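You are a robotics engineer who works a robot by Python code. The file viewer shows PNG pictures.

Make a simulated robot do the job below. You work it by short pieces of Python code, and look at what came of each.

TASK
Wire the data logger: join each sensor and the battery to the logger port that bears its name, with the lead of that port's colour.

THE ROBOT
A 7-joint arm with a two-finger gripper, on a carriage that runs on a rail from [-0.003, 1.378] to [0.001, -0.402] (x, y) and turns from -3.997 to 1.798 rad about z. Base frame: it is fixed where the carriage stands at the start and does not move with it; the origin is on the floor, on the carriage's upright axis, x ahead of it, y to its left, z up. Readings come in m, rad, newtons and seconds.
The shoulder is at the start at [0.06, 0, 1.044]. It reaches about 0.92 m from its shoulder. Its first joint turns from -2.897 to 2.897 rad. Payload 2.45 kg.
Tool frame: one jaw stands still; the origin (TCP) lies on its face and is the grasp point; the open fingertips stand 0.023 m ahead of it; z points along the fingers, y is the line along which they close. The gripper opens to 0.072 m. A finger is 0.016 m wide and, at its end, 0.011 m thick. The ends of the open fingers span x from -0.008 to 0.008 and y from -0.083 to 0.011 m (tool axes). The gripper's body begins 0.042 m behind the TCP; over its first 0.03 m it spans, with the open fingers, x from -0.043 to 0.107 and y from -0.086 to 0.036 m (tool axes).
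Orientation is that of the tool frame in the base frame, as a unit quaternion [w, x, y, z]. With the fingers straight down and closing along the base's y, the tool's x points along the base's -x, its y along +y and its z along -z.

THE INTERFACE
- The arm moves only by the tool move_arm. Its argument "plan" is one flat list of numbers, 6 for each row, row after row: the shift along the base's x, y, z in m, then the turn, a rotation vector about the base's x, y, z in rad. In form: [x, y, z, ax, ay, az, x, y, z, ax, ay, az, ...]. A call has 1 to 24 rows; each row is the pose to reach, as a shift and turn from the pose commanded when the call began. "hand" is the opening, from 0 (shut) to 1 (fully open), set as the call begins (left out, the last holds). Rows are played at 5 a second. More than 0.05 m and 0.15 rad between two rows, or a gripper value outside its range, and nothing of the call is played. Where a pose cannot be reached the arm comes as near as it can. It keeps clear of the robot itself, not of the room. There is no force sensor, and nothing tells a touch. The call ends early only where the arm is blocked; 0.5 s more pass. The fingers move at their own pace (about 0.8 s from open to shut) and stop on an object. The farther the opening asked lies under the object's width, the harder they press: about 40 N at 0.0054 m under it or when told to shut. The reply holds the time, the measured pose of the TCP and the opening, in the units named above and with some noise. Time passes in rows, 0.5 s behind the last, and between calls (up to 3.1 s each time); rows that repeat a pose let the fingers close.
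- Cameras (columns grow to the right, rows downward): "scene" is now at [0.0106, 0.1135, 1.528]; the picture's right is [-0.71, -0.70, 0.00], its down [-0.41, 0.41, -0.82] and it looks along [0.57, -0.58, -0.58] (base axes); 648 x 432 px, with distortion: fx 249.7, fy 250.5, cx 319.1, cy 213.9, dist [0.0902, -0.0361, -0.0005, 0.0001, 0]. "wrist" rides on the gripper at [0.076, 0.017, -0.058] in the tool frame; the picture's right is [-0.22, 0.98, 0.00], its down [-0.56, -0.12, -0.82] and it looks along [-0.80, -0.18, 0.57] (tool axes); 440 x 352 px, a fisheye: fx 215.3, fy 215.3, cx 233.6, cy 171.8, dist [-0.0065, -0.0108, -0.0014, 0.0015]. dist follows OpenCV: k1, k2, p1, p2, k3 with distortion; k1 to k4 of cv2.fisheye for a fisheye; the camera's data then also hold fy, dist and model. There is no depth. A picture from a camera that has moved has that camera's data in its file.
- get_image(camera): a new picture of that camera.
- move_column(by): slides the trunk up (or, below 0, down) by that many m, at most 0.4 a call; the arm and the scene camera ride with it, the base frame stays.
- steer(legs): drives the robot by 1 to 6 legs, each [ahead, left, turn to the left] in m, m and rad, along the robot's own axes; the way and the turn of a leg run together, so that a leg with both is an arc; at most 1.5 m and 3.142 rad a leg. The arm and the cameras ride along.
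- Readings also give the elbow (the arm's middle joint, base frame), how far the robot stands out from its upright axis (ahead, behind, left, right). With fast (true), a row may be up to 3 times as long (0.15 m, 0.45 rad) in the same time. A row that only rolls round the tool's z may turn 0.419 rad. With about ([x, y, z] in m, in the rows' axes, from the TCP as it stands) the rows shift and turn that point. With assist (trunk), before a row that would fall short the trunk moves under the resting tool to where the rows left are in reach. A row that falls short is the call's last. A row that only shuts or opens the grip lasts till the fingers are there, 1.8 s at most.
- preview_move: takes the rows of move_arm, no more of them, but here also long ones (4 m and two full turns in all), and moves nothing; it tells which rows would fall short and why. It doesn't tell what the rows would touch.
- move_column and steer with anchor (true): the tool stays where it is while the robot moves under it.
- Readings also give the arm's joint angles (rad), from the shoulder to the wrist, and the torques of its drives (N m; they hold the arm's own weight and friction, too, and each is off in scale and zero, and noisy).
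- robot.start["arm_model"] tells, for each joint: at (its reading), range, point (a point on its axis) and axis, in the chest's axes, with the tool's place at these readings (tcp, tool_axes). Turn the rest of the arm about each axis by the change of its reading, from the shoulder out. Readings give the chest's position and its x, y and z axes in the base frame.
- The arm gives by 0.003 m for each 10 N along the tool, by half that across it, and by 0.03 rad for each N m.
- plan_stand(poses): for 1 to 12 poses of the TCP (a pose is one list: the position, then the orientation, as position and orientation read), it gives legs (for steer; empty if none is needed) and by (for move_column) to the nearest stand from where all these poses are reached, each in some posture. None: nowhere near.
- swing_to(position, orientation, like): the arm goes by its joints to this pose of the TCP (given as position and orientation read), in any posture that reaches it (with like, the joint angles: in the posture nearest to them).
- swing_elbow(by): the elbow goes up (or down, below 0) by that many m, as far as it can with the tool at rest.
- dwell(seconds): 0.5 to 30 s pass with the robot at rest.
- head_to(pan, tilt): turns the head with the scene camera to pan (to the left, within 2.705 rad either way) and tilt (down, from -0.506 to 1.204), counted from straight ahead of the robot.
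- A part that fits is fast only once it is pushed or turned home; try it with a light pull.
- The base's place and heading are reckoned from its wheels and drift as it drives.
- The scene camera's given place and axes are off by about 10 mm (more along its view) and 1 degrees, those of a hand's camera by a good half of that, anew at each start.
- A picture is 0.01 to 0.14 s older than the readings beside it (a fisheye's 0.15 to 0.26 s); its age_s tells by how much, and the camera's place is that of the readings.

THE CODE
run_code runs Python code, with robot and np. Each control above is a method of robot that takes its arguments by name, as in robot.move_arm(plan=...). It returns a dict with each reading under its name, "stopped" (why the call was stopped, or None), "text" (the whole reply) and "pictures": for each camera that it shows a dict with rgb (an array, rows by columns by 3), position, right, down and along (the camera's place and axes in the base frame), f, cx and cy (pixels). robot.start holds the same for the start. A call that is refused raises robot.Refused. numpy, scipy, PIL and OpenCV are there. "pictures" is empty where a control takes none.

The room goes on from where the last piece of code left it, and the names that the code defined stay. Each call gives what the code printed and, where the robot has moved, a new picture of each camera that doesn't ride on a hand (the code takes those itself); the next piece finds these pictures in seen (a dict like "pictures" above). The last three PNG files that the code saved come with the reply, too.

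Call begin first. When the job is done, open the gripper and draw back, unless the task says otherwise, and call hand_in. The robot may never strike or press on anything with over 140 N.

Request:
begin()

```text
The code runs in /workdir/runs/start0.
time: 0.0
position: [0.0492, -0.4108, 1.1341]
orientation: [0.0, 0.0, 1.0, 0.0]
gripper_width: 0.0719
joint angles: [1.688, 0.175, 0.101, 1.897, -0.37, 1.26, -1.929]
joint torques: [0.4, -12.31, 1.28, -8.66, 0.18, -0.13, 0.03]
elbow: [0.0515, -0.1089, 1.4378]
trunk travel left (down, up): [-0.527, 0.063]
robot x, y, heading: [-0.0012, 0.0012, 0.003]
stands out: [0.218, 0.228, 1.589, 0.612]
chest position: [0.0004, -0.0003, 1.0445]
chest axes: [[1.0, 0.0, 0.0], [0.0, 1.0, 0.0], [0.0, 0.0, 1.0]]
head pan, tilt: [-0.789, 0.616]
at 0 s; pictures: scene
```

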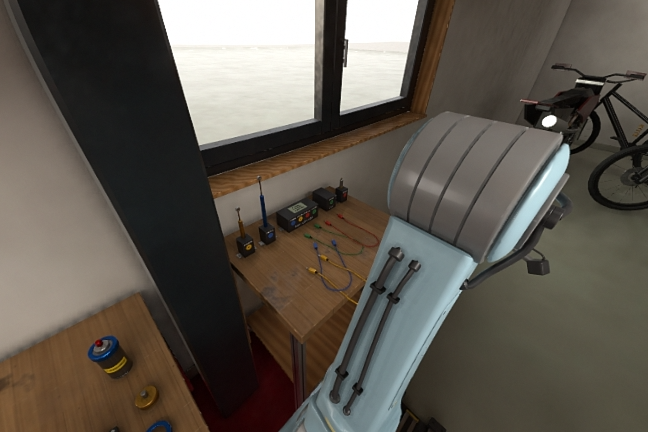

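```python
import pprint, json
s=robot.start
for k,v in s.items():
    if k not in('pictures',): print(k, v)
from PIL import Image
r=robot.get_image(camera='wrist')
print(r['text'])
p=r['pictures']['wrist']
print({k:v for k,v in p.items() if k!='rgb'})
Image.fromarray(p['rgb']).resize((880,704),Image.LANCZOS).save('w.png')
p=s['pictures']['scene']
print({k:v for k,v in p.items() if k!='rgb'})
Image.fromarray(p['rgb'][150:350,200:420]).resize((1100,1000),Image.LANCZOS).save('s.png')
print([x for x in dir(robot) if not x.startswith('_')])
```

```text
stopped None
text time: 0.0
position: [0.0492, -0.4108, 1.1341]
orientation: [0.0, 0.0, 1.0, 0.0]
gripper_width: 0.0719
joint angles: [1.688, 0.175, 0.101, 1.897, -0.37, 1.26, -1.929]
joint torques: [0.4, -12.31, 1.28, -8.66, 0.18, -0.13, 0.03]
elbow: [0.0515, -0.1089, 1.4378]
trunk travel left (down, up): [-0.527, 0.063]
robot x, y, heading: [-0.0012, 0.0012, 0.003]
stands out: [0.218, 0.228, 1.589, 0.612]
chest position: [0.0004, -0.0003, 1.0445]
chest axes: [[1.0, 0.0, 0.0], [0.0, 1.0, 0.0], [0.0, 0.0, 1.0]]
head pan, tilt: [-0.789, 0.616]
time 0.0
position [0.0492, -0.4108, 1.1341]
orientation [0.0, 0.0, 1.0, 0.0]
gripper_width 0.0719
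joint angles [1.688, 0.175, 0.101, 1.897, -0.37, 1.26, -1.929]
joint torques [0.4, -12.31, 1.28, -8.66, 0.18, -0.13, 0.03]
elbow [0.0515, -0.1089, 1.4378]
trunk travel left (down, up) [-0.527, 0.063]
robot x, y, heading [-0.0012, 0.0012, 0.003]
stands out [0.218, 0.228, 1.589, 0.612]
chest position [0.0004, -0.0003, 1.0445]
chest axes [[1.0, 0.0, 0.0], [0.0, 1.0, 0.0], [0.0, 0.0, 1.0]]
head pan, tilt [-0.789, 0.616]
arm_model {'at': [1.68773, 0.17453, 0.10123, 1.89647, -0.37018, 1.26083, -1.92807], 'range': [[-2.86234, 2.86234], [-1.46608, 2.05949], [-2.56563, 2.56563], [0.03491, 2.56563], [-2.86234, 2.86234], [-2.86234, 2.86234], [-3.00197, 3.00197]], 'point': [[0.06, 0.0, -0.1684], [0.06, 0.0, 0.0], [0.0575, -0.021, 0.1199], [0.0512, -0.1077, 0.3931], [0.0496, -0.2171, 0.377], [0.0481, -0.4106, 0.2715], [0.0481, -0.4106, 0.2015]], 'axis': [[0.0, 0.0, -1.0], [0.9932, -0.1168, 0.0], [-0.0203, -0.1725, 0.9848], [0.9997, -0.0173, 0.0176], [-0.0067, -0.8779, -0.4787], [0.8111, -0.3031, -0.5003], [-0.0002, -0.0002, -1.0]], 'slides': [False, False, False, False, False, False, False], 'tcp': [0.0481, -0.4106, 0.0899], 'tool_axes': [[-1.0, 0.0003, 0.0002], [0.0003, 1.0, -0.0002], [-0.0002, -0.0002, -1.0]]}
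taken
{'position': array([-0.0279, -0.3945,  1.1921]), 'right': array([ 2.174e-01,  9.761e-01, -2.000e-04]), 'down': array([ 0.5594, -0.1244,  0.8195]), 'along': array([ 0.7999, -0.1783, -0.5731]), 'f': 215.3, 'cx': 233.6, 'cy': 171.8, 'fy': 215.3, 'dist': array([-0.0065, -0.0108, -0.0014,  0.0015]), 'model': 'fisheye', 'age_s': 0.231}
{'position': array([0.0106, 0.1135, 1.528 ]), 'right': array([-0.7097, -0.7045,  0.    ]), 'down': array([-0.4072,  0.4102, -0.816 ]), 'along': array([ 0.5749, -0.5791, -0.578 ]), 'f': 249.7, 'cx': 319.1, 'cy': 213.9, 'fy': 250.5, 'dist': array([ 0.0902, -0.0361, -0.0005,  0.0001,  0.    ]), 'model': 'radial', 'age_s': 0.037}
['Refused', 'start']
at 0 s; pictures: w.png, s.png
```

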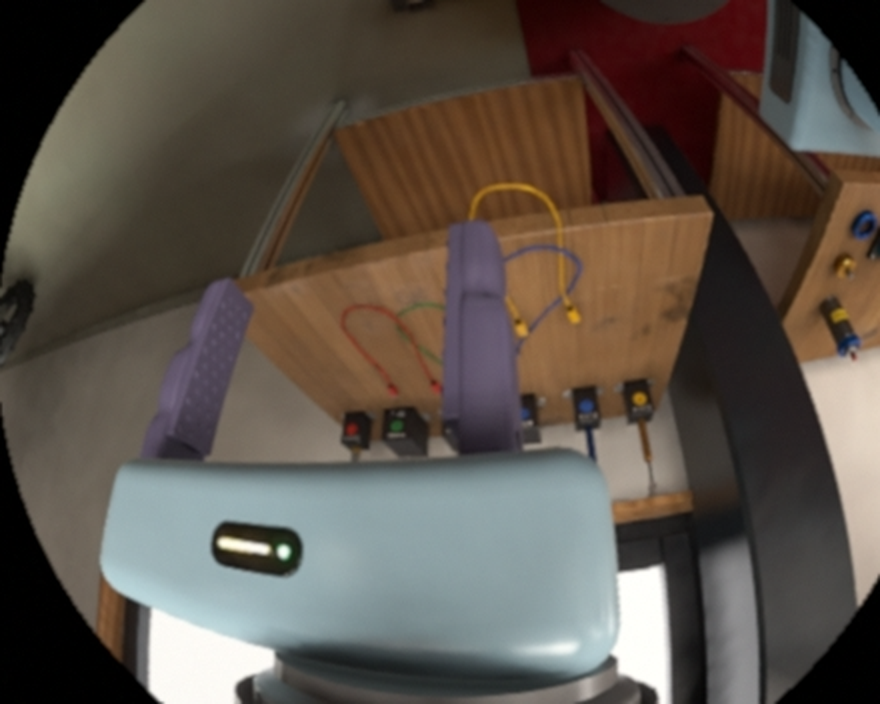

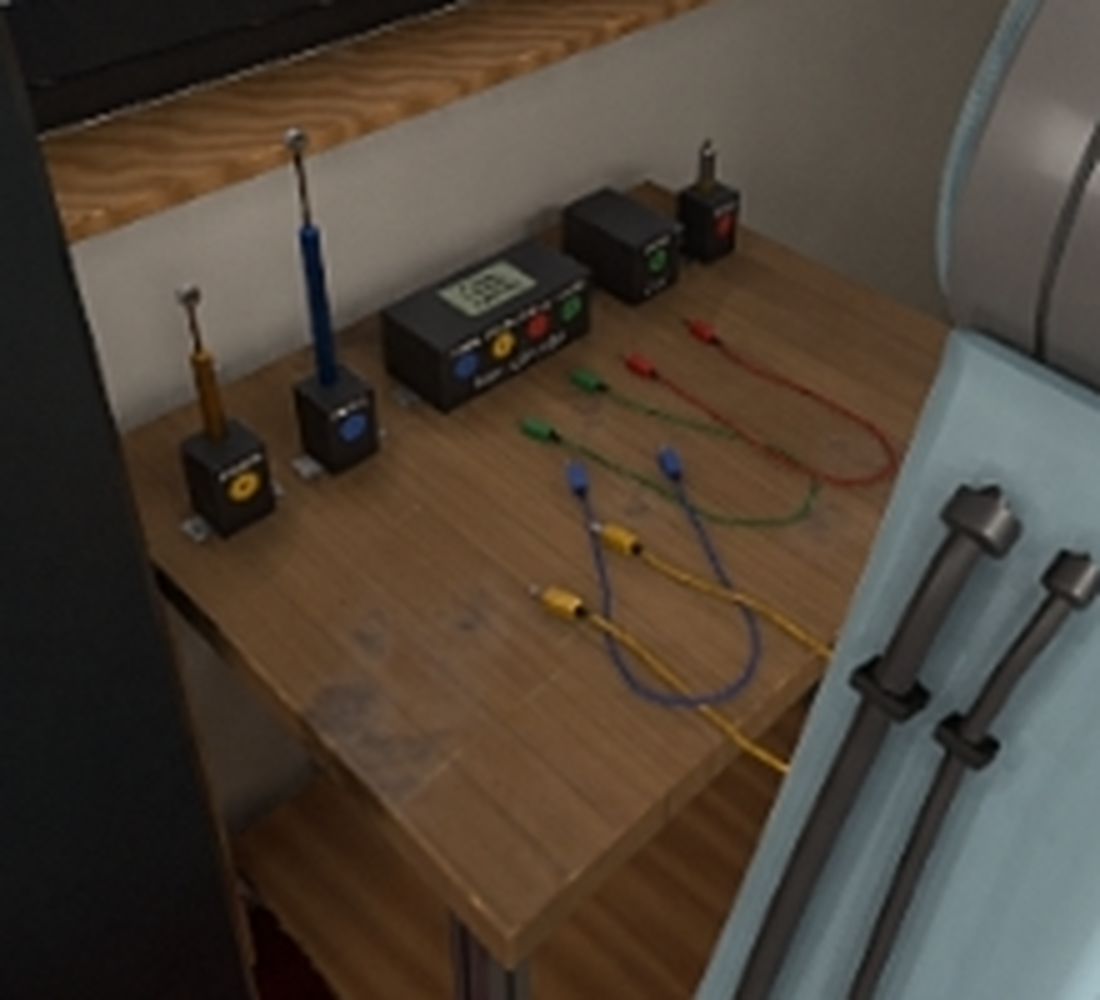

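```python
import cv2
from scipy.spatial.transform import Rotation as Rot
np.set_printoptions(precision=4,suppress=True,linewidth=150)
def Kof(p): return np.array([[p['f'],0,p['cx']],[0,p.get('fy',p['f']),p['cy']],[0,0,1.]])
def Rof(p):
    R=np.array([p['right'],p['down'],p['along']],float).T
    u,_,vt=np.linalg.svd(R); return u@vt
def ray(p,uv):
    pt=np.array(uv,float).reshape(1,1,2)
    if p['model']=='fisheye':
        x=(uv[0]-p['cx'])/p['f']; y=(uv[1]-p['cy'])/p['fy']; td=np.hypot(x,y); th=td;k=p['dist']
        for i in range(20):
            th=td/(1+k[0]*th**2+k[1]*th**4+k[2]*th**6+k[3]*th**8)
        d=np.array([np.sin(th)*x/max(td,1e-9),np.sin(th)*y/max(td,1e-9),np.cos(th)])
    else:
        n=cv2.undistortPointsIter(pt,Kof(p),np.array(p['dist'],float),None,None,(3,100,1e-9)).ravel(); d=np.array([n[0],n[1],1.])
    d=Rof(p)@d; return np.array(p['position'],float),d/np.linalg.norm(d)
def proj(p,X):
    X=np.atleast_2d(np.array(X,float)); c=(X-p['position'])@Rof(p)
    if p['model']=='fisheye':
        r=np.hypot(c[:,0],c[:,1]); th=np.arctan2(r,c[:,2]);k=p['dist']
        td=th*(1+k[0]*th**2+k[1]*th**4+k[2]*th**6+k[3]*th**8)
        o=np.stack([p['cx']+p['f']*td*c[:,0]/np.maximum(r,1e-12),p['cy']+p['fy']*td*c[:,1]/np.maximum(r,1e-12)],1)
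    else:
        o=cv2.projectPoints(c,np.zeros(3),np.zeros(3),Kof(p),np.array(p['dist'],float))[0].reshape(-1,2)
    return o if len(o)>1 else o[0]
def onz(p,uv,z):
    o,d=ray(p,uv); return o+d*(z-o[2])/d[2]
def tri(obs):
    A=np.zeros((3,3));b=np.zeros(3);rs=[]
    for p,uv in obs:
        o,d=ray(p,uv);M=np.eye(3)-np.outer(d,d);A+=M;b+=M@o;rs.append((o,M))
    X=np.linalg.solve(A,b); return X,[round(float(np.linalg.norm(M@(X-o))),4) for o,M in rs]
S0=robot.start['pictures']['scene']; W0=r['pictures']['wrist']
def sc(u,v): return (200+(u+.5)/5-.5,150+(v+.5)/5-.5)
def wc(u,v): return ((u+.5)/2-.5,(v+.5)/2-.5)
for n,a,b in [('yel sock',(243,486),(639,398)),('blue sock',(351,427),(586,406)),('green',(657,260),(397,426)),('red',(724,224),(352,429)),('yplug',(562,601),(572,313)),('yplug2',(620,539),(521,327)),('redplug',(701,331),(393,388)),('corner',(513,935),(711,209))]:
    print(n,tri([(S0,sc(*a)),(W0,wc(*b))]))
```

```text
yel sock (array([ 0.7506, -0.2209,  0.8219]), [0.0038, 0.0038])
blue sock (array([ 0.7525, -0.3289,  0.821 ]), [0.0017, 0.0017])
green (array([ 0.7488, -0.7198,  0.822 ]), [0.0018, 0.0018])
red (array([ 0.745 , -0.8246,  0.8234]), [0.0024, 0.0024])
yplug (array([ 0.5077, -0.3477,  0.7767]), [0.0021, 0.0021])
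yplug2 (array([ 0.5238, -0.4301,  0.7769]), [0.0001, 0.0001])
redplug (array([ 0.672 , -0.7044,  0.775 ]), [0.0001, 0.0001])
corner (array([ 0.3375, -0.1454,  0.7683]), [0.0067, 0.0067])
at 0 s; pictures: none, as the robot has not moved
```

```python
def show(r):
    print({k:r[k] for k in ('stopped','position','orientation','gripper_width','joint angles','elbow','robot x, y, heading','trunk travel left (down, up)') if k in r})
r=robot.steer(legs=[[0,-0.39,0]]); print(r['text'])
r=robot.head_to(pan=-0.2,tilt=0.8); show(r)
```

```text
time: 2.6
position: [0.0512, -0.8063, 1.1351]
orientation: [0.0, -0.002, 1.0, 0.0]
gripper_width: 0.0719
joint angles: [1.688, 0.175, 0.101, 1.895, -0.37, 1.262, -1.929]
joint torques: [0.46, -12.48, 1.32, -8.41, 0.25, -0.23, 0.08]
elbow: [0.053, -0.5026, 1.4364]
trunk travel left (down, up): [-0.527, 0.063]
robot x, y, heading: [-0.0021, -0.399, 0.007]
stands out: [0.218, 0.228, 1.985, 0.496]
chest position: [0.0009, -0.3959, 1.0434]
chest axes: [[1.0, 0.0049, 0.0], [-0.0049, 1.0, -0.0003], [0.0, 0.0003, 1.0]]
head pan, tilt: [-0.789, 0.616]
{'stopped': None, 'position': [0.0518, -0.8075, 1.1348], 'orientation': [0.0, -0.002, 1.0, 0.0], 'gripper_width': 0.0719, 'joint angles': [1.688, 0.175, 0.101, 1.897, -0.37, 1.26, -1.929], 'elbow': [0.0545, -0.5063, 1.4355], 'robot x, y, heading': [0.0002, -0.3964, 0.006], 'trunk travel left (down, up)': [-0.527, 0.063]}
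at 4 s; pictures: scene
```

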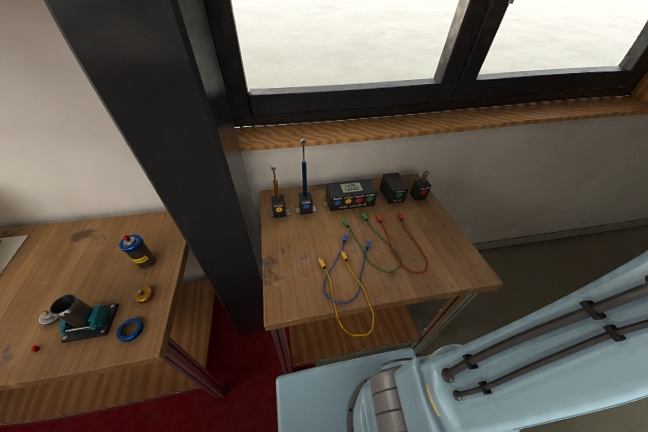

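```python
def crop(p,box,s,name=None):
    x0,y0,x1,y1=box
    im=Image.fromarray(p['rgb'][y0:y1,x0:x1]).resize(((x1-x0)*s,(y1-y0)*s),Image.BICUBIC)
    if name: im.save(name)
    return im
S1=seen['scene']; print({k:v for k,v in S1.items() if k!='rgb'})
crop(S1,(240,125,480,345),5,'s.png')
def q2R(q): return Rot.from_quat([q[1],q[2],q[3],q[0]]).as_matrix()
def R2q(R):
    q=Rot.from_matrix(R).as_quat(); return [float(q[3]),float(q[0]),float(q[1]),float(q[2])]
R0=np.diag([-1.,1,-1])
def Rt(tilt=0,yaw=0,roll=0):
    # tilt: fingers lean toward +x ; yaw about base z
    return Rot.from_euler('z',yaw,degrees=True).as_matrix()@Rot.from_euler('x',roll,degrees=True).as_matrix()@Rot.from_euler('y',-tilt,degrees=True).as_matrix()@R0
print(Rt(20))
poses=[[x,y,z]+R2q(Rt(15)) for x,y,z in [(0.73,-0.22,0.84),(0.73,-0.83,0.84),(0.5,-0.35,0.795),(0.67,-0.7,0.795),(0.45,-0.5,1.0)]]
print(robot.plan_stand(poses=poses))
```

```text
{'position': array([ 0.0292, -0.2306,  1.5105]), 'right': array([-0.1962, -0.9806,  0.    ]), 'down': array([-0.7028,  0.1407, -0.6973]), 'along': array([ 0.6837, -0.1368, -0.7168]), 'f': 249.7, 'cx': 319.1, 'cy': 213.9, 'fy': 250.5, 'dist': array([ 0.0902, -0.0361, -0.0005,  0.0001,  0.    ]), 'model': 'radial', 'age_s': 0.024}
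[[-0.9397  0.      0.342 ]
 [ 0.      1.      0.    ]
 [-0.342   0.     -0.9397]]
{'stopped': None, 'text': 'legs: None\nby: None', 'legs': None, 'by': None, 'pictures': {}}
at 4 s; pictures: scene, s.png
```

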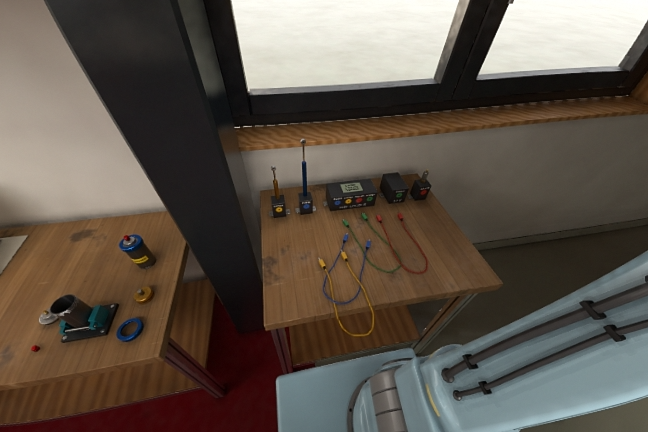

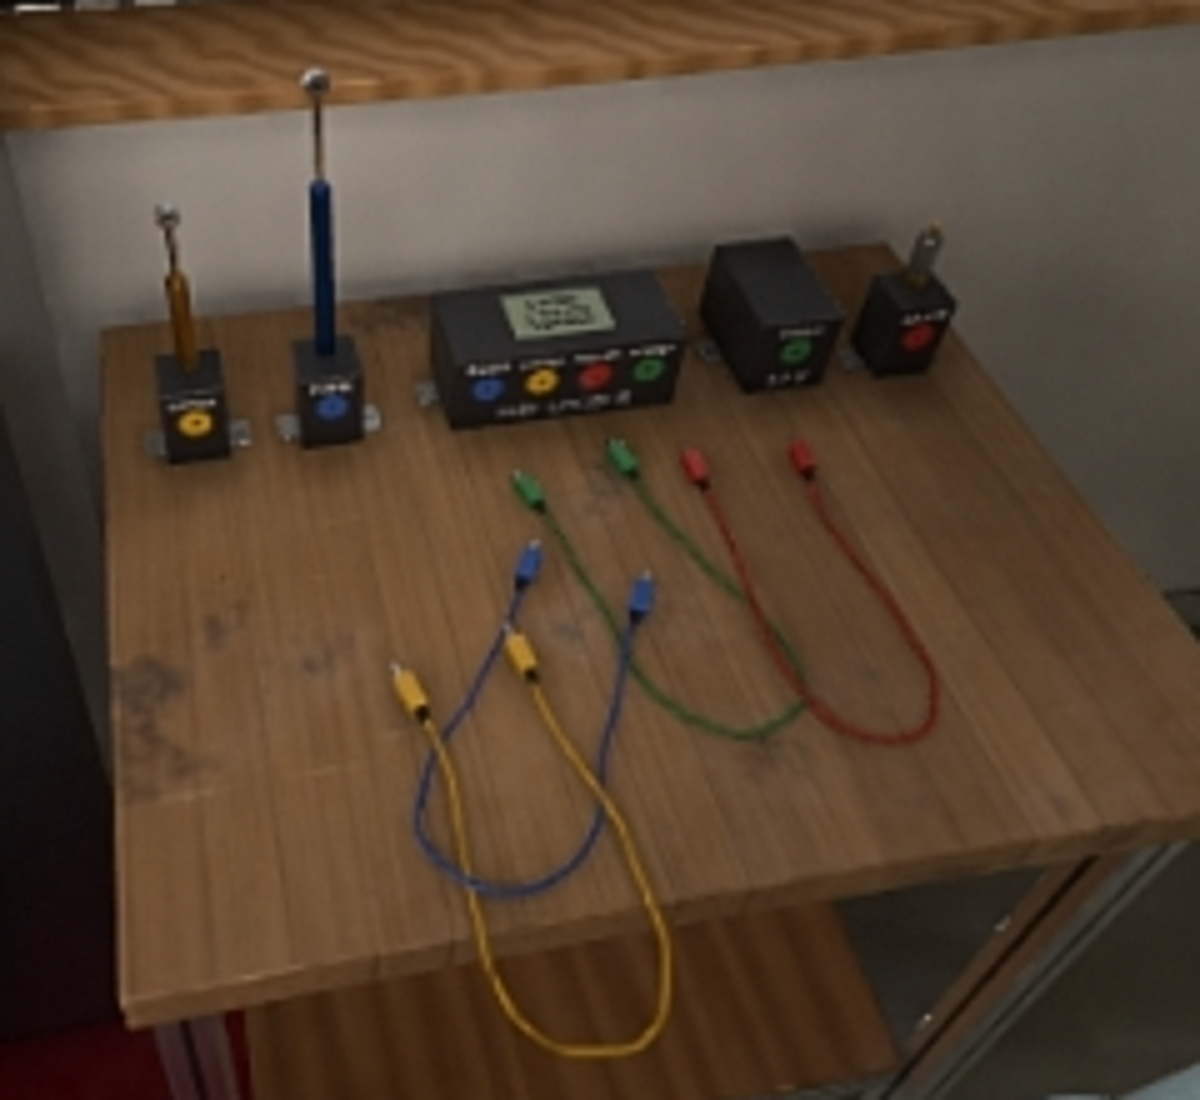

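```python
import time
AM=robot.start['arm_model']
AX=np.array(AM['axis']);AX/=np.linalg.norm(AX,axis=1)[:,None];PT=np.array(AM['point']);AT=np.array(AM['at']);RG=np.array(AM['range'])
def fk(q):
    R=np.eye(3);t=np.zeros(3);pts=[]
    for i in range(7):
        pts.append(R@PT[i]+t)
        Ri=Rot.from_rotvec(AX[i]*(q[i]-AT[i])).as_matrix()
        t=R@(PT[i]-Ri@PT[i])+t; R=R@Ri
    return R@np.array(AM['tcp'])+t, R@np.array(AM['tool_axes']).T, np.array(pts)
rs=[robot.dwell(seconds=0.5) for i in range(8)]
P=np.array([x['position'] for x in rs]);print(P, P.std(0))
print(np.array([x['orientation'] for x in rs]))
print(np.array([x['joint angles'] for x in rs]))
print(np.array([x['chest position'] for x in rs]))
print(np.array([x['joint torques'] for x in rs]).std(0))
print(rs[-1].keys())
for q4 in [0.035,0.2,0.4,0.6,0.8]:
    q=AT.copy();q[3]=q4; a,b,c=fk(q); print(q4,np.linalg.norm(c[5]-c[1]))
for pz in poses: print(pz[:3],robot.plan_stand(poses=[pz])['text'])
```

```text
[[ 0.0518 -0.8075  1.1348]
 [ 0.0518 -0.8075  1.1348]
 [ 0.0518 -0.8075  1.1348]
 [ 0.0518 -0.8075  1.1348]
 [ 0.0518 -0.8075  1.1348]
 [ 0.0518 -0.8075  1.1348]
 [ 0.0518 -0.8075  1.1348]
 [ 0.0518 -0.8075  1.1348]] [0. 0. 0.]
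[[ 0.    -0.002  1.     0.   ]
 [ 0.    -0.002  1.     0.   ]
 [ 0.    -0.002  1.     0.   ]
 [ 0.    -0.002  1.     0.   ]
 [ 0.    -0.002  1.     0.   ]
 [ 0.    -0.002  1.     0.   ]
 [ 0.    -0.002  1.     0.   ]
 [ 0.    -0.002  1.     0.   ]]
[[ 1.688  0.175  0.101  1.897 -0.37   1.26  -1.929]
 [ 1.688  0.175  0.101  1.897 -0.37   1.26  -1.929]
 [ 1.688  0.175  0.101  1.897 -0.37   1.26  -1.929]
 [ 1.688  0.175  0.101  1.897 -0.37   1.26  -1.929]
 [ 1.688  0.175  0.101  1.897 -0.37   1.26  -1.929]
 [ 1.688  0.175  0.101  1.897 -0.37   1.26  -1.929]
 [ 1.688  0.175  0.101  1.897 -0.37   1.26  -1.929]
 [ 1.688  0.175  0.101  1.897 -0.37   1.26  -1.929]]
[[ 0.0009 -0.3975  1.0439]
 [ 0.0009 -0.3975  1.0439]
 [ 0.0009 -0.3975  1.0439]
 [ 0.0009 -0.3975  1.0439]
 [ 0.0009 -0.3975  1.0439]
 [ 0.0009 -0.3975  1.0439]
 [ 0.0009 -0.3975  1.0439]
 [ 0.0009 -0.3975  1.0439]]
[0.0357 0.0554 0.0875 0.0804 0.0158 0.0105 0.0111]
dict_keys(['stopped', 'text', 'time', 'position', 'orientation', 'gripper_width', 'joint angles', 'joint torques', 'elbow', 'trunk travel left (down, up)', 'robot x, y, heading', 'stands out', 'chest position', 'chest axes', 'head pan, tilt', 'pictures'])
0.035 0.7312695175904089
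0.2 0.7340812086125179
0.4 0.730877590673811
0.6 0.7204626085123006
0.8 0.7029443708687034
[0.73, -0.22, 0.84] legs: [[0.0003, 0.0722, 0.0]]
by: 0.0
[0.73, -0.83, 0.84] legs: None
by: None
[0.5, -0.35, 0.795] legs: []
by: 0.0
[0.67, -0.7, 0.795] legs: []
by: 0.0
[0.45, -0.5, 1.0] legs: []
by: 0.0
at 8 s; pictures: scene
```

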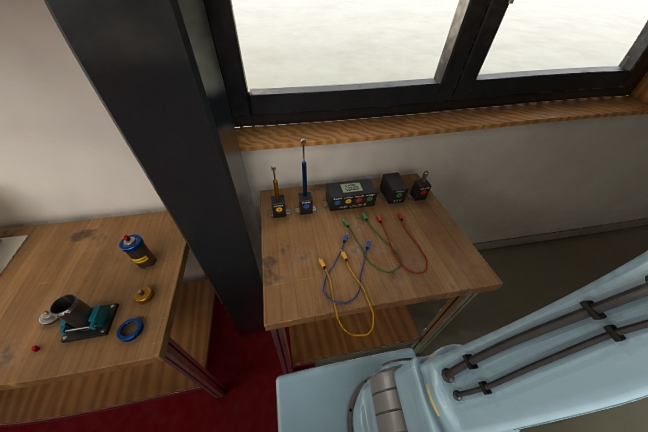

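```python
CMD={'p':np.array([0.0515,-0.807,1.135]),'R':q2R([0,-0.002,1,0])}
LAST={'r':rs[-1]}
def rows_to(p,R,step=0.03,astep=0.1,p0=None,R0_=None):
    pc,Rc=CMD['p'],CMD['R']
    p0=pc if p0 is None else p0; Ra=Rc if R0_ is None else R0_
    rv=Rot.from_matrix(R@Ra.T).as_rotvec()
    n=max(1,int(np.ceil(np.linalg.norm(p-p0)/step-1e-9)),int(np.ceil(np.linalg.norm(rv)/astep-1e-9)))
    out=[]
    for i in range(1,n+1):
        t=i/n; out.append((p0+(p-p0)*t,Rot.from_rotvec(rv*t).as_matrix()@Ra))
    return out
def flat(poses):
    pl=[]
    for p,R in poses: pl+=list(p-CMD['p'])+list(Rot.from_matrix(R@CMD['R'].T).as_rotvec())
    return [float(x) for x in pl]
def prev(p,R):
    return robot.preview_move(plan=flat([(np.array(p,float),R)]))['text']
def play(poses,hand=None,quiet=False):
    while poses:
        ch,poses=poses[:24],poses[24:]
        kw={} if hand is None else {'hand':float(hand)}
        r=robot.move_arm(plan=flat(ch),**kw); LAST['r']=r
        CMD['p'],CMD['R']=ch[-1][0].copy(),ch[-1][1].copy()
        e=np.array(r['position'])-CMD['p']; ea=Rot.from_matrix(q2R(r['orientation'])@CMD['R'].T).as_rotvec()
        if r['stopped'] or np.linalg.norm(e)>0.008:
            print('!!',r['text']); raise RuntimeError('move stopped/short')
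    if not quiet: print('pos',r['position'],'err mm',np.round(e*1000,1),'ang',np.round(ea,3),'w',r['gripper_width'],'q',r['joint angles'])
    return r
def go(p,R=None,hand=None,step=0.03,astep=0.1,hold=0,quiet=False):
    p=np.array(p,float); R=CMD['R'] if R is None else R
    ps=rows_to(p,R,step,astep); ps+= [ps[-1]]*hold
    return play(ps,hand,quiet)
PICS={}
def wpic(name=None,save=None,s=2):
    r=robot.get_image(camera='wrist'); p=dict(r['pictures']['wrist'])
    for k in ('position','orientation','gripper_width','joint angles','chest position'):
        p['r_'+k]=r.get(k,LAST['r'].get(k))
    p['cmd_p']=CMD['p'].copy();p['cmd_R']=CMD['R'].copy()
    if name: PICS[name]=p
    if save: Image.fromarray(p['rgb'][::-1,::-1]).resize((440*s,352*s),Image.BICUBIC).save(save)
    return p
print(prev([0.42,-0.52,1.0],Rt(0)))
```

```text
every row is in reach
at 8 s; pictures: scene
```

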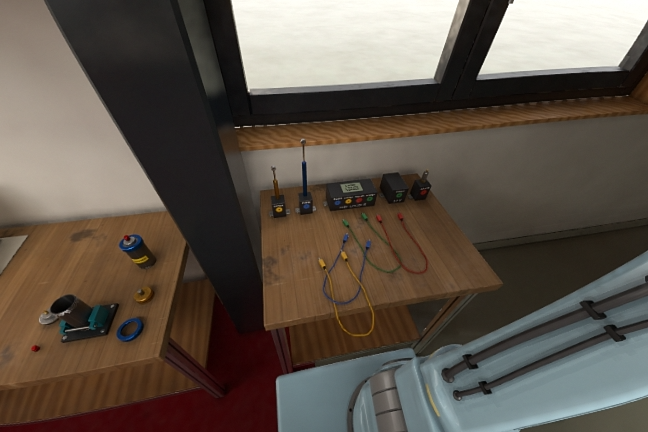

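```python
go([0.35,-0.75,1.1],Rt(0),step=0.04)
go([0.48,-0.52,0.98],Rt(0),step=0.04,hold=2)
p=wpic('v0','w.png',3); print({k:v for k,v in p.items() if k!='rgb'})
```

```text
pos [0.3496, -0.7505, 1.0984] err mm [-0.4 -0.5 -1.6] ang [0.    0.002 0.002] w 0.0719 q [1.141, 0.326, 0.323, 1.812, -0.452, 1.201, -1.101]
pos [0.4812, -0.5202, 0.9758] err mm [ 1.2 -0.2 -4.2] ang [0.    0.    0.004] w 0.0719 q [0.578, 0.475, 0.37, 2.042, -0.473, 0.778, -0.234]
{'position': array([ 0.4041, -0.5024,  1.0344]), 'right': array([ 0.2113,  0.9774, -0.0003]), 'down': array([ 0.5611, -0.121 ,  0.8188]), 'along': array([ 0.8003, -0.1732, -0.574 ]), 'f': 215.3, 'cx': 233.6, 'cy': 171.8, 'fy': 215.3, 'dist': array([-0.0065, -0.0108, -0.0014,  0.0015]), 'model': 'fisheye', 'age_s': 0.207, 'r_position': [0.4812, -0.5202, 0.9758], 'r_orientation': [0.0, -0.002, 1.0, 0.0], 'r_gripper_width': 0.0719, 'r_joint angles': [0.578, 0.475, 0.37, 2.042, -0.473, 0.778, -0.234], 'r_chest position': [0.0007, -0.397, 1.0451], 'cmd_p': array([ 0.48, -0.52,  0.98]), 'cmd_R': array([[-1., -0.,  0.],
       [ 0.,  1.,  0.],
       [ 0.,  0., -1.]])}
at 12 s; pictures: scene, w.png
```

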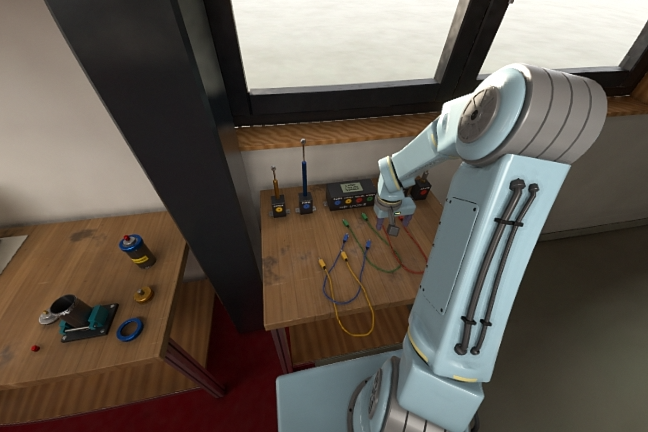

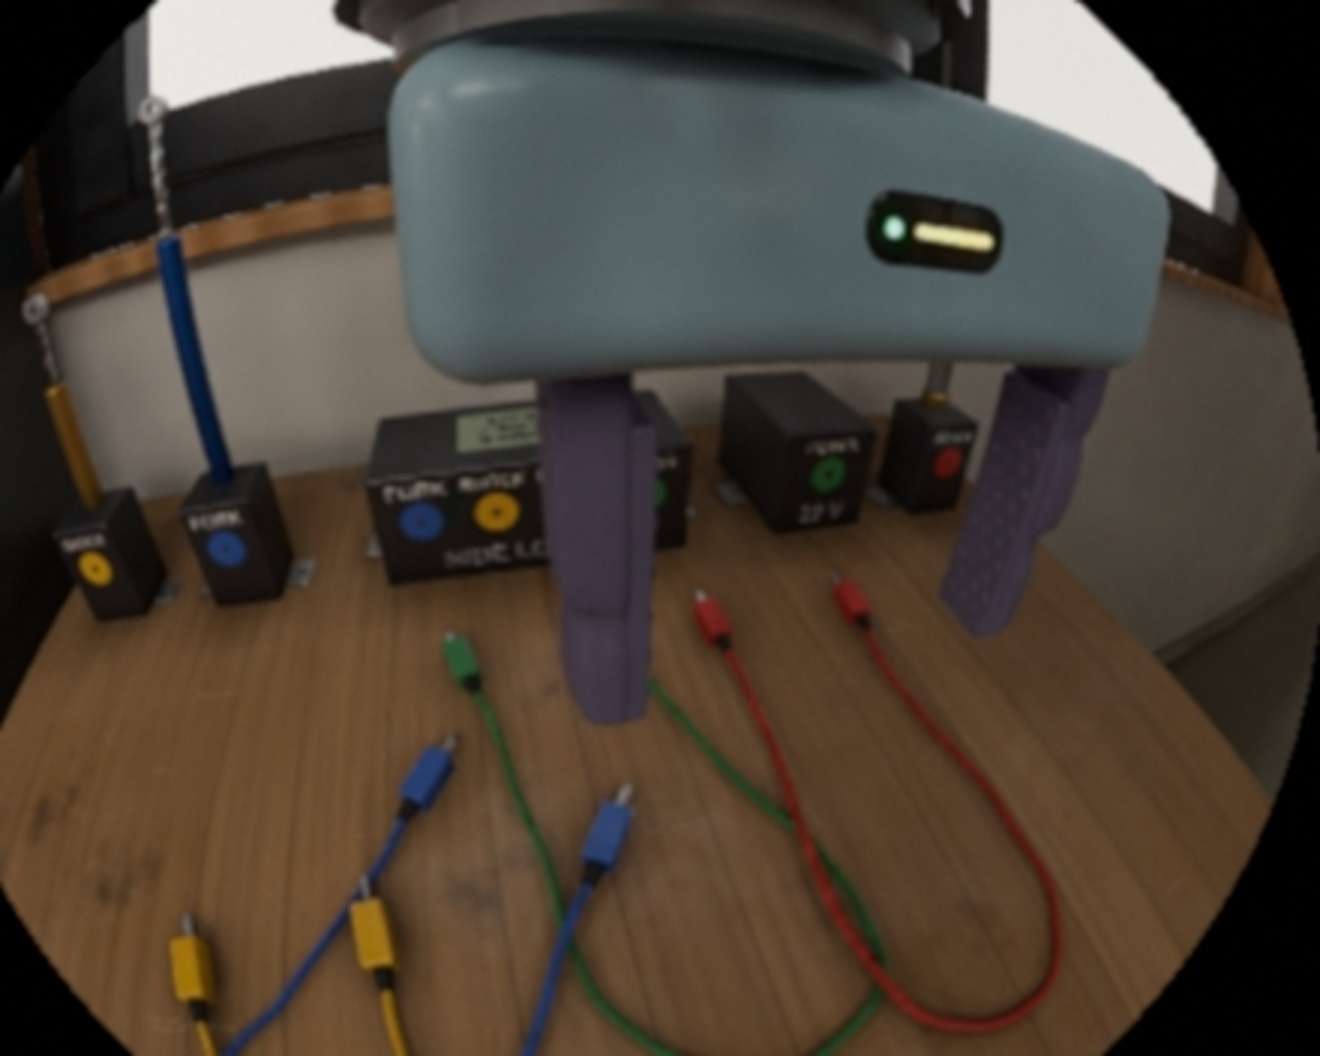

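```python
for n,P_,R_ in [('a1',[0.66,-0.50,0.86],Rt(0)),('a2',[0.68,-0.60,0.85],Rt(10)),('a3',[0.66,-0.72,0.86],Rt(10))]:
    print(prev(P_,R_))
    go(P_,R_,hold=2); wpic(n,n+'.png',3)
```

```text
every row is in reach
pos [0.659, -0.5015, 0.8592] err mm [-1.  -1.5 -0.8] ang [0.    0.002 0.004] w 0.0719 q [0.332, 0.974, 0.271, 1.41, -0.562, 0.934, -0.201]
every row is in reach
pos [0.6773, -0.599, 0.8512] err mm [-2.7  1.   1.2] ang [0.002 0.002 0.002] w 0.0719 q [0.51, 1.021, 0.307, 1.356, -0.527, 0.752, -0.307]
every row is in reach
pos [0.6578, -0.7231, 0.8601] err mm [-2.2 -3.1  0.1] ang [0.002 0.004 0.002] w 0.0719 q [0.703, 1.096, 0.363, 1.161, -0.569, 0.92, -0.579]
at 18 s; pictures: scene, a1.png, a2.png, a3.png
```

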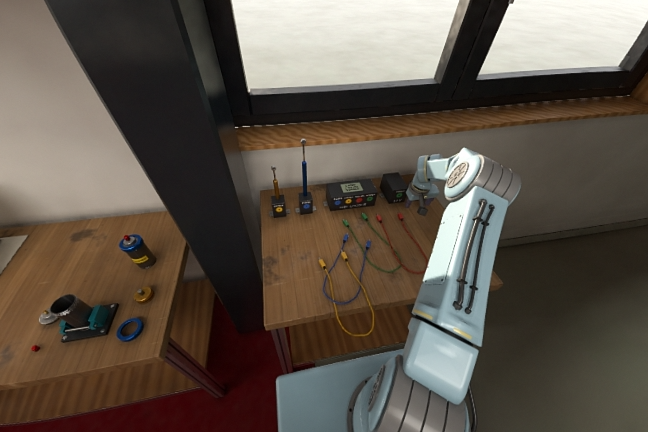

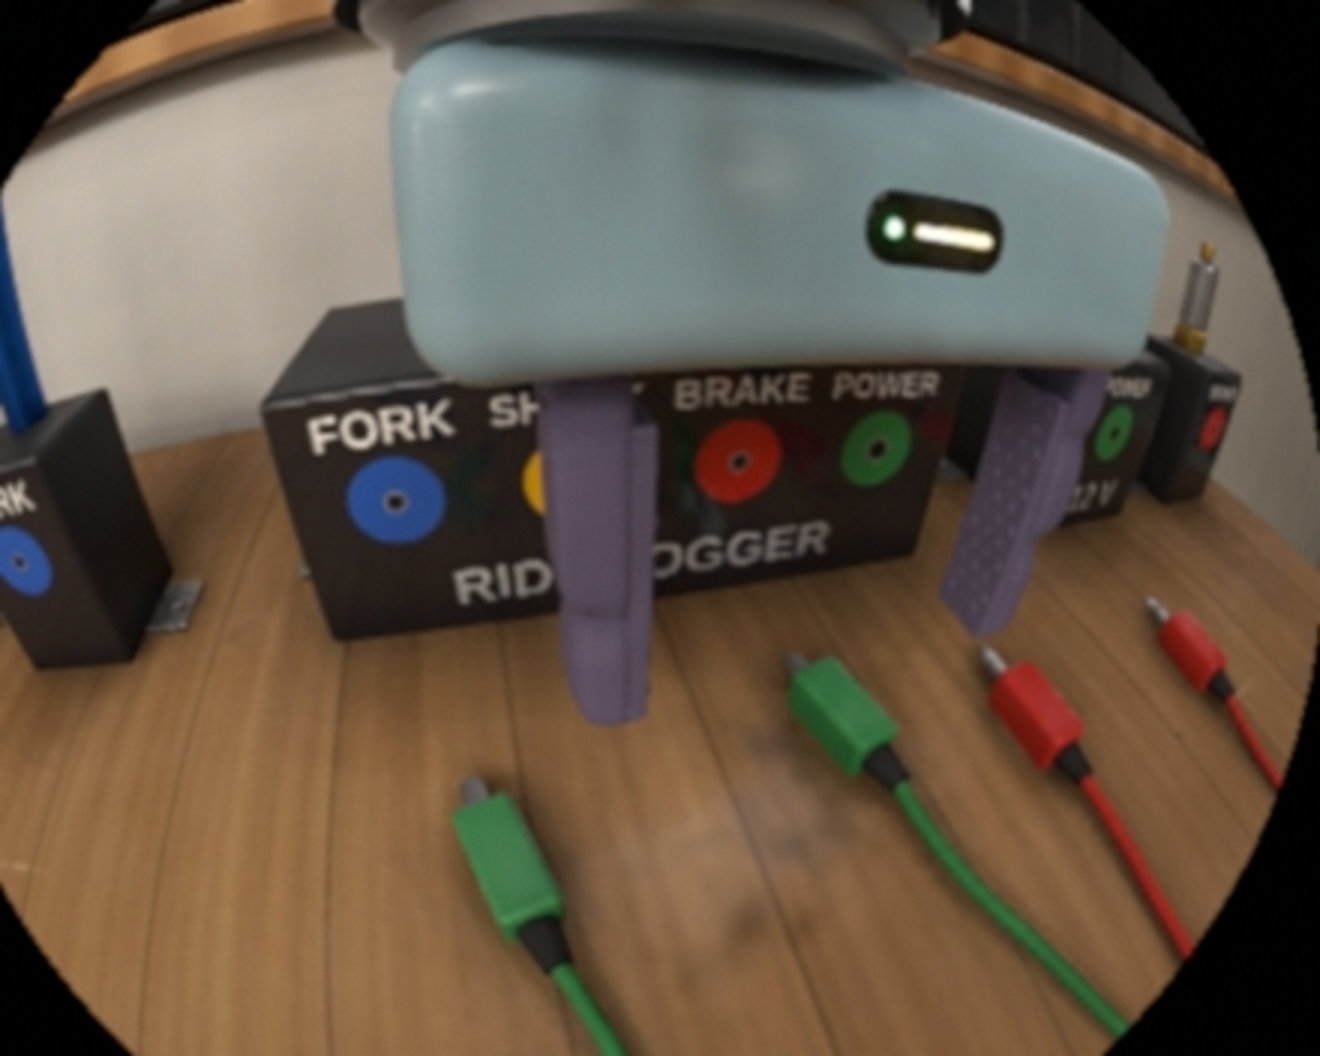

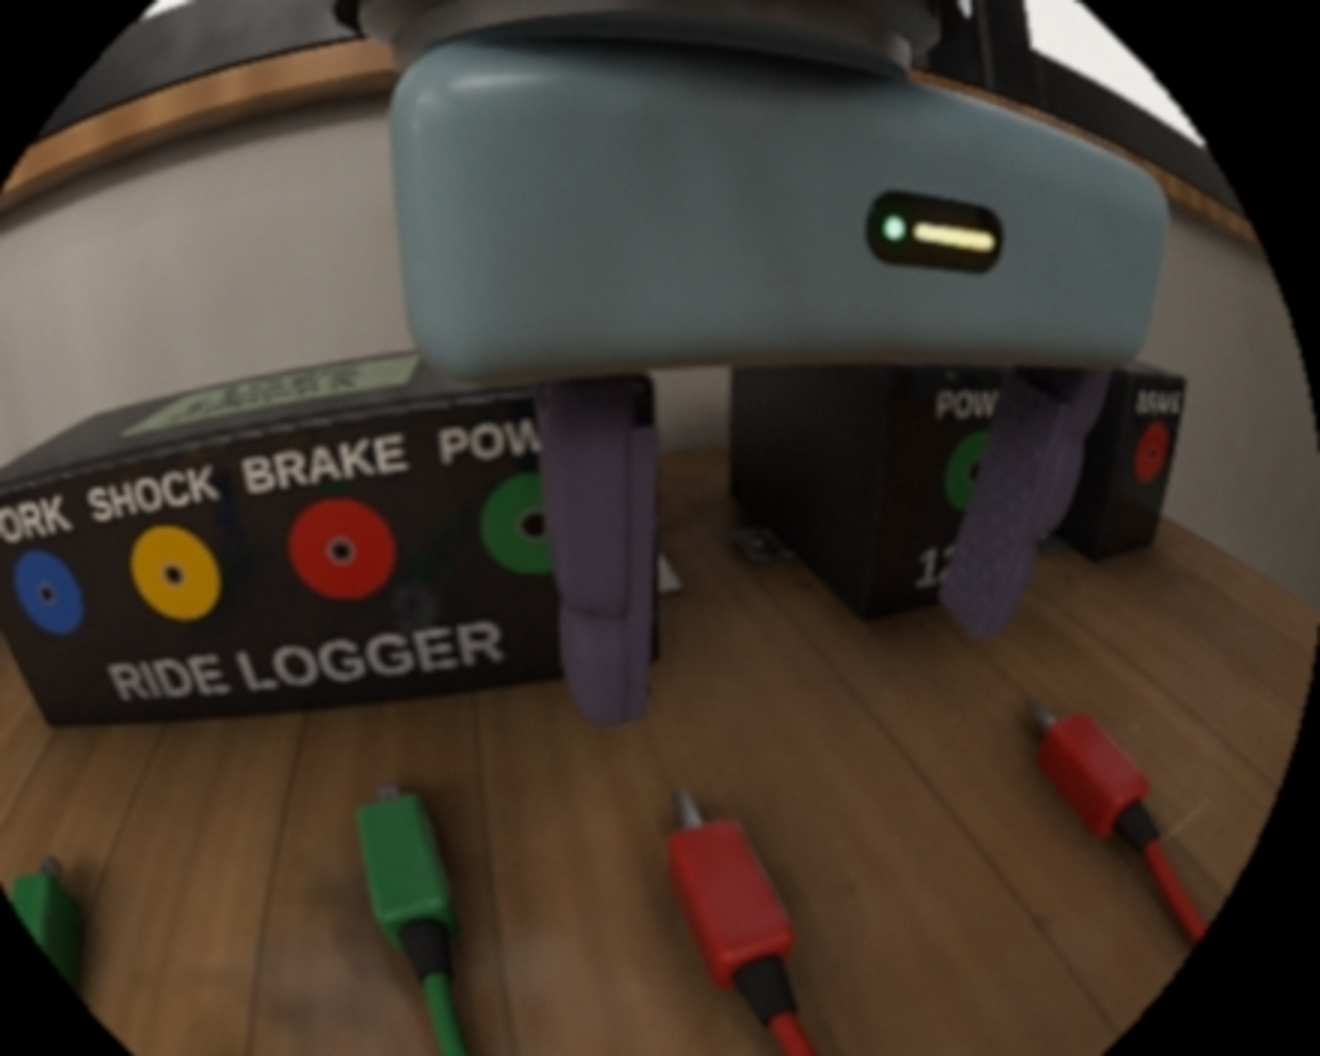

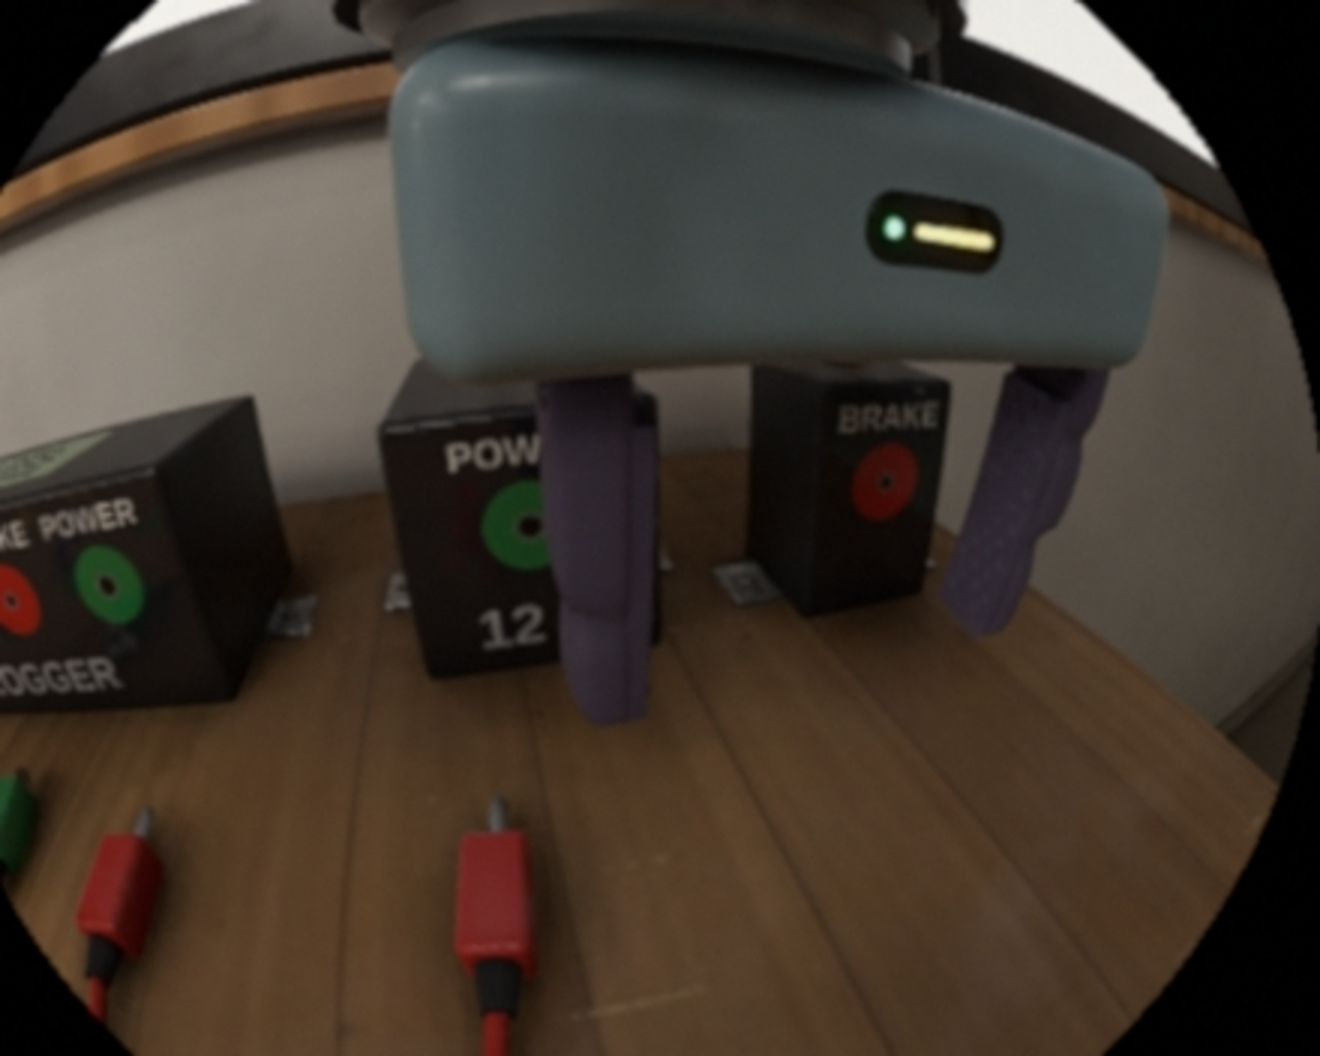

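```python
L=[('a4',[0.68,-0.765,0.845],Rt(20,0,0)),('a5',[0.66,-0.66,0.87],Rt(0,35,0)),('a6',[0.66,-0.56,0.88],Rt(0,0,-25)),('a7',[0.68,-0.46,0.85],Rt(15,-25,0)),('a8',[0.67,-0.37,0.85],Rt(15,0,0)),('a9',[0.68,-0.27,0.85],Rt(15,0,0))]
for n,P_,R_ in L:
    t=prev(P_,R_); print(n,t)
    if 'every row' in t:
        go(P_,R_,hold=2); wpic(n,n+'.png',3)
```

```text
a4 every row is in reach
pos [0.6793, -0.7657, 0.8481] err mm [-0.7 -0.7  3.1] ang [-0.002  0.003  0.002] w 0.0719 q [0.784, 1.18, 0.438, 1.065, -0.52, 0.778, -0.641]
a5 every row is in reach
pos [0.6577, -0.659, 0.8687] err mm [-2.3  1.  -1.3] ang [-0.003  0.001  0.   ] w 0.0719 q [0.611, 1.079, 0.4, 1.169, -0.742, 1.143, -1.079]
a6 every row is in reach
pos [0.6615, -0.5594, 0.8801] err mm [1.5 0.6 0.1] ang [-0.001 -0.001  0.004] w 0.0719 q [0.15, 0.948, 0.005, 1.424, -0.876, 0.939, 0.054]
a7 every row is in reach
pos [0.6798, -0.4613, 0.8494] err mm [-0.2 -1.3 -0.6] ang [-0.005  0.004 -0.002] w 0.0719 q [0.152, 0.932, 0.113, 1.548, -0.564, 0.525, 0.581]
a8 every row is in reach
pos [0.6686, -0.3715, 0.8469] err mm [-1.4 -1.5 -3.1] ang [-0.002 -0.001 -0.   ] w 0.0719 q [0.115, 0.92, 0.243, 1.62, -0.642, 0.461, 0.36]
a9 every row is in reach
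pos [0.6783, -0.2708, 0.8466] err mm [-1.7 -0.8 -3.4] ang [-0.002 -0.001 -0.002] w 0.0719 q [-0.08, 0.956, 0.218, 1.52, -0.661, 0.543, 0.496]
at 28 s; pictures: scene, a7.png, a8.png, a9.png
```

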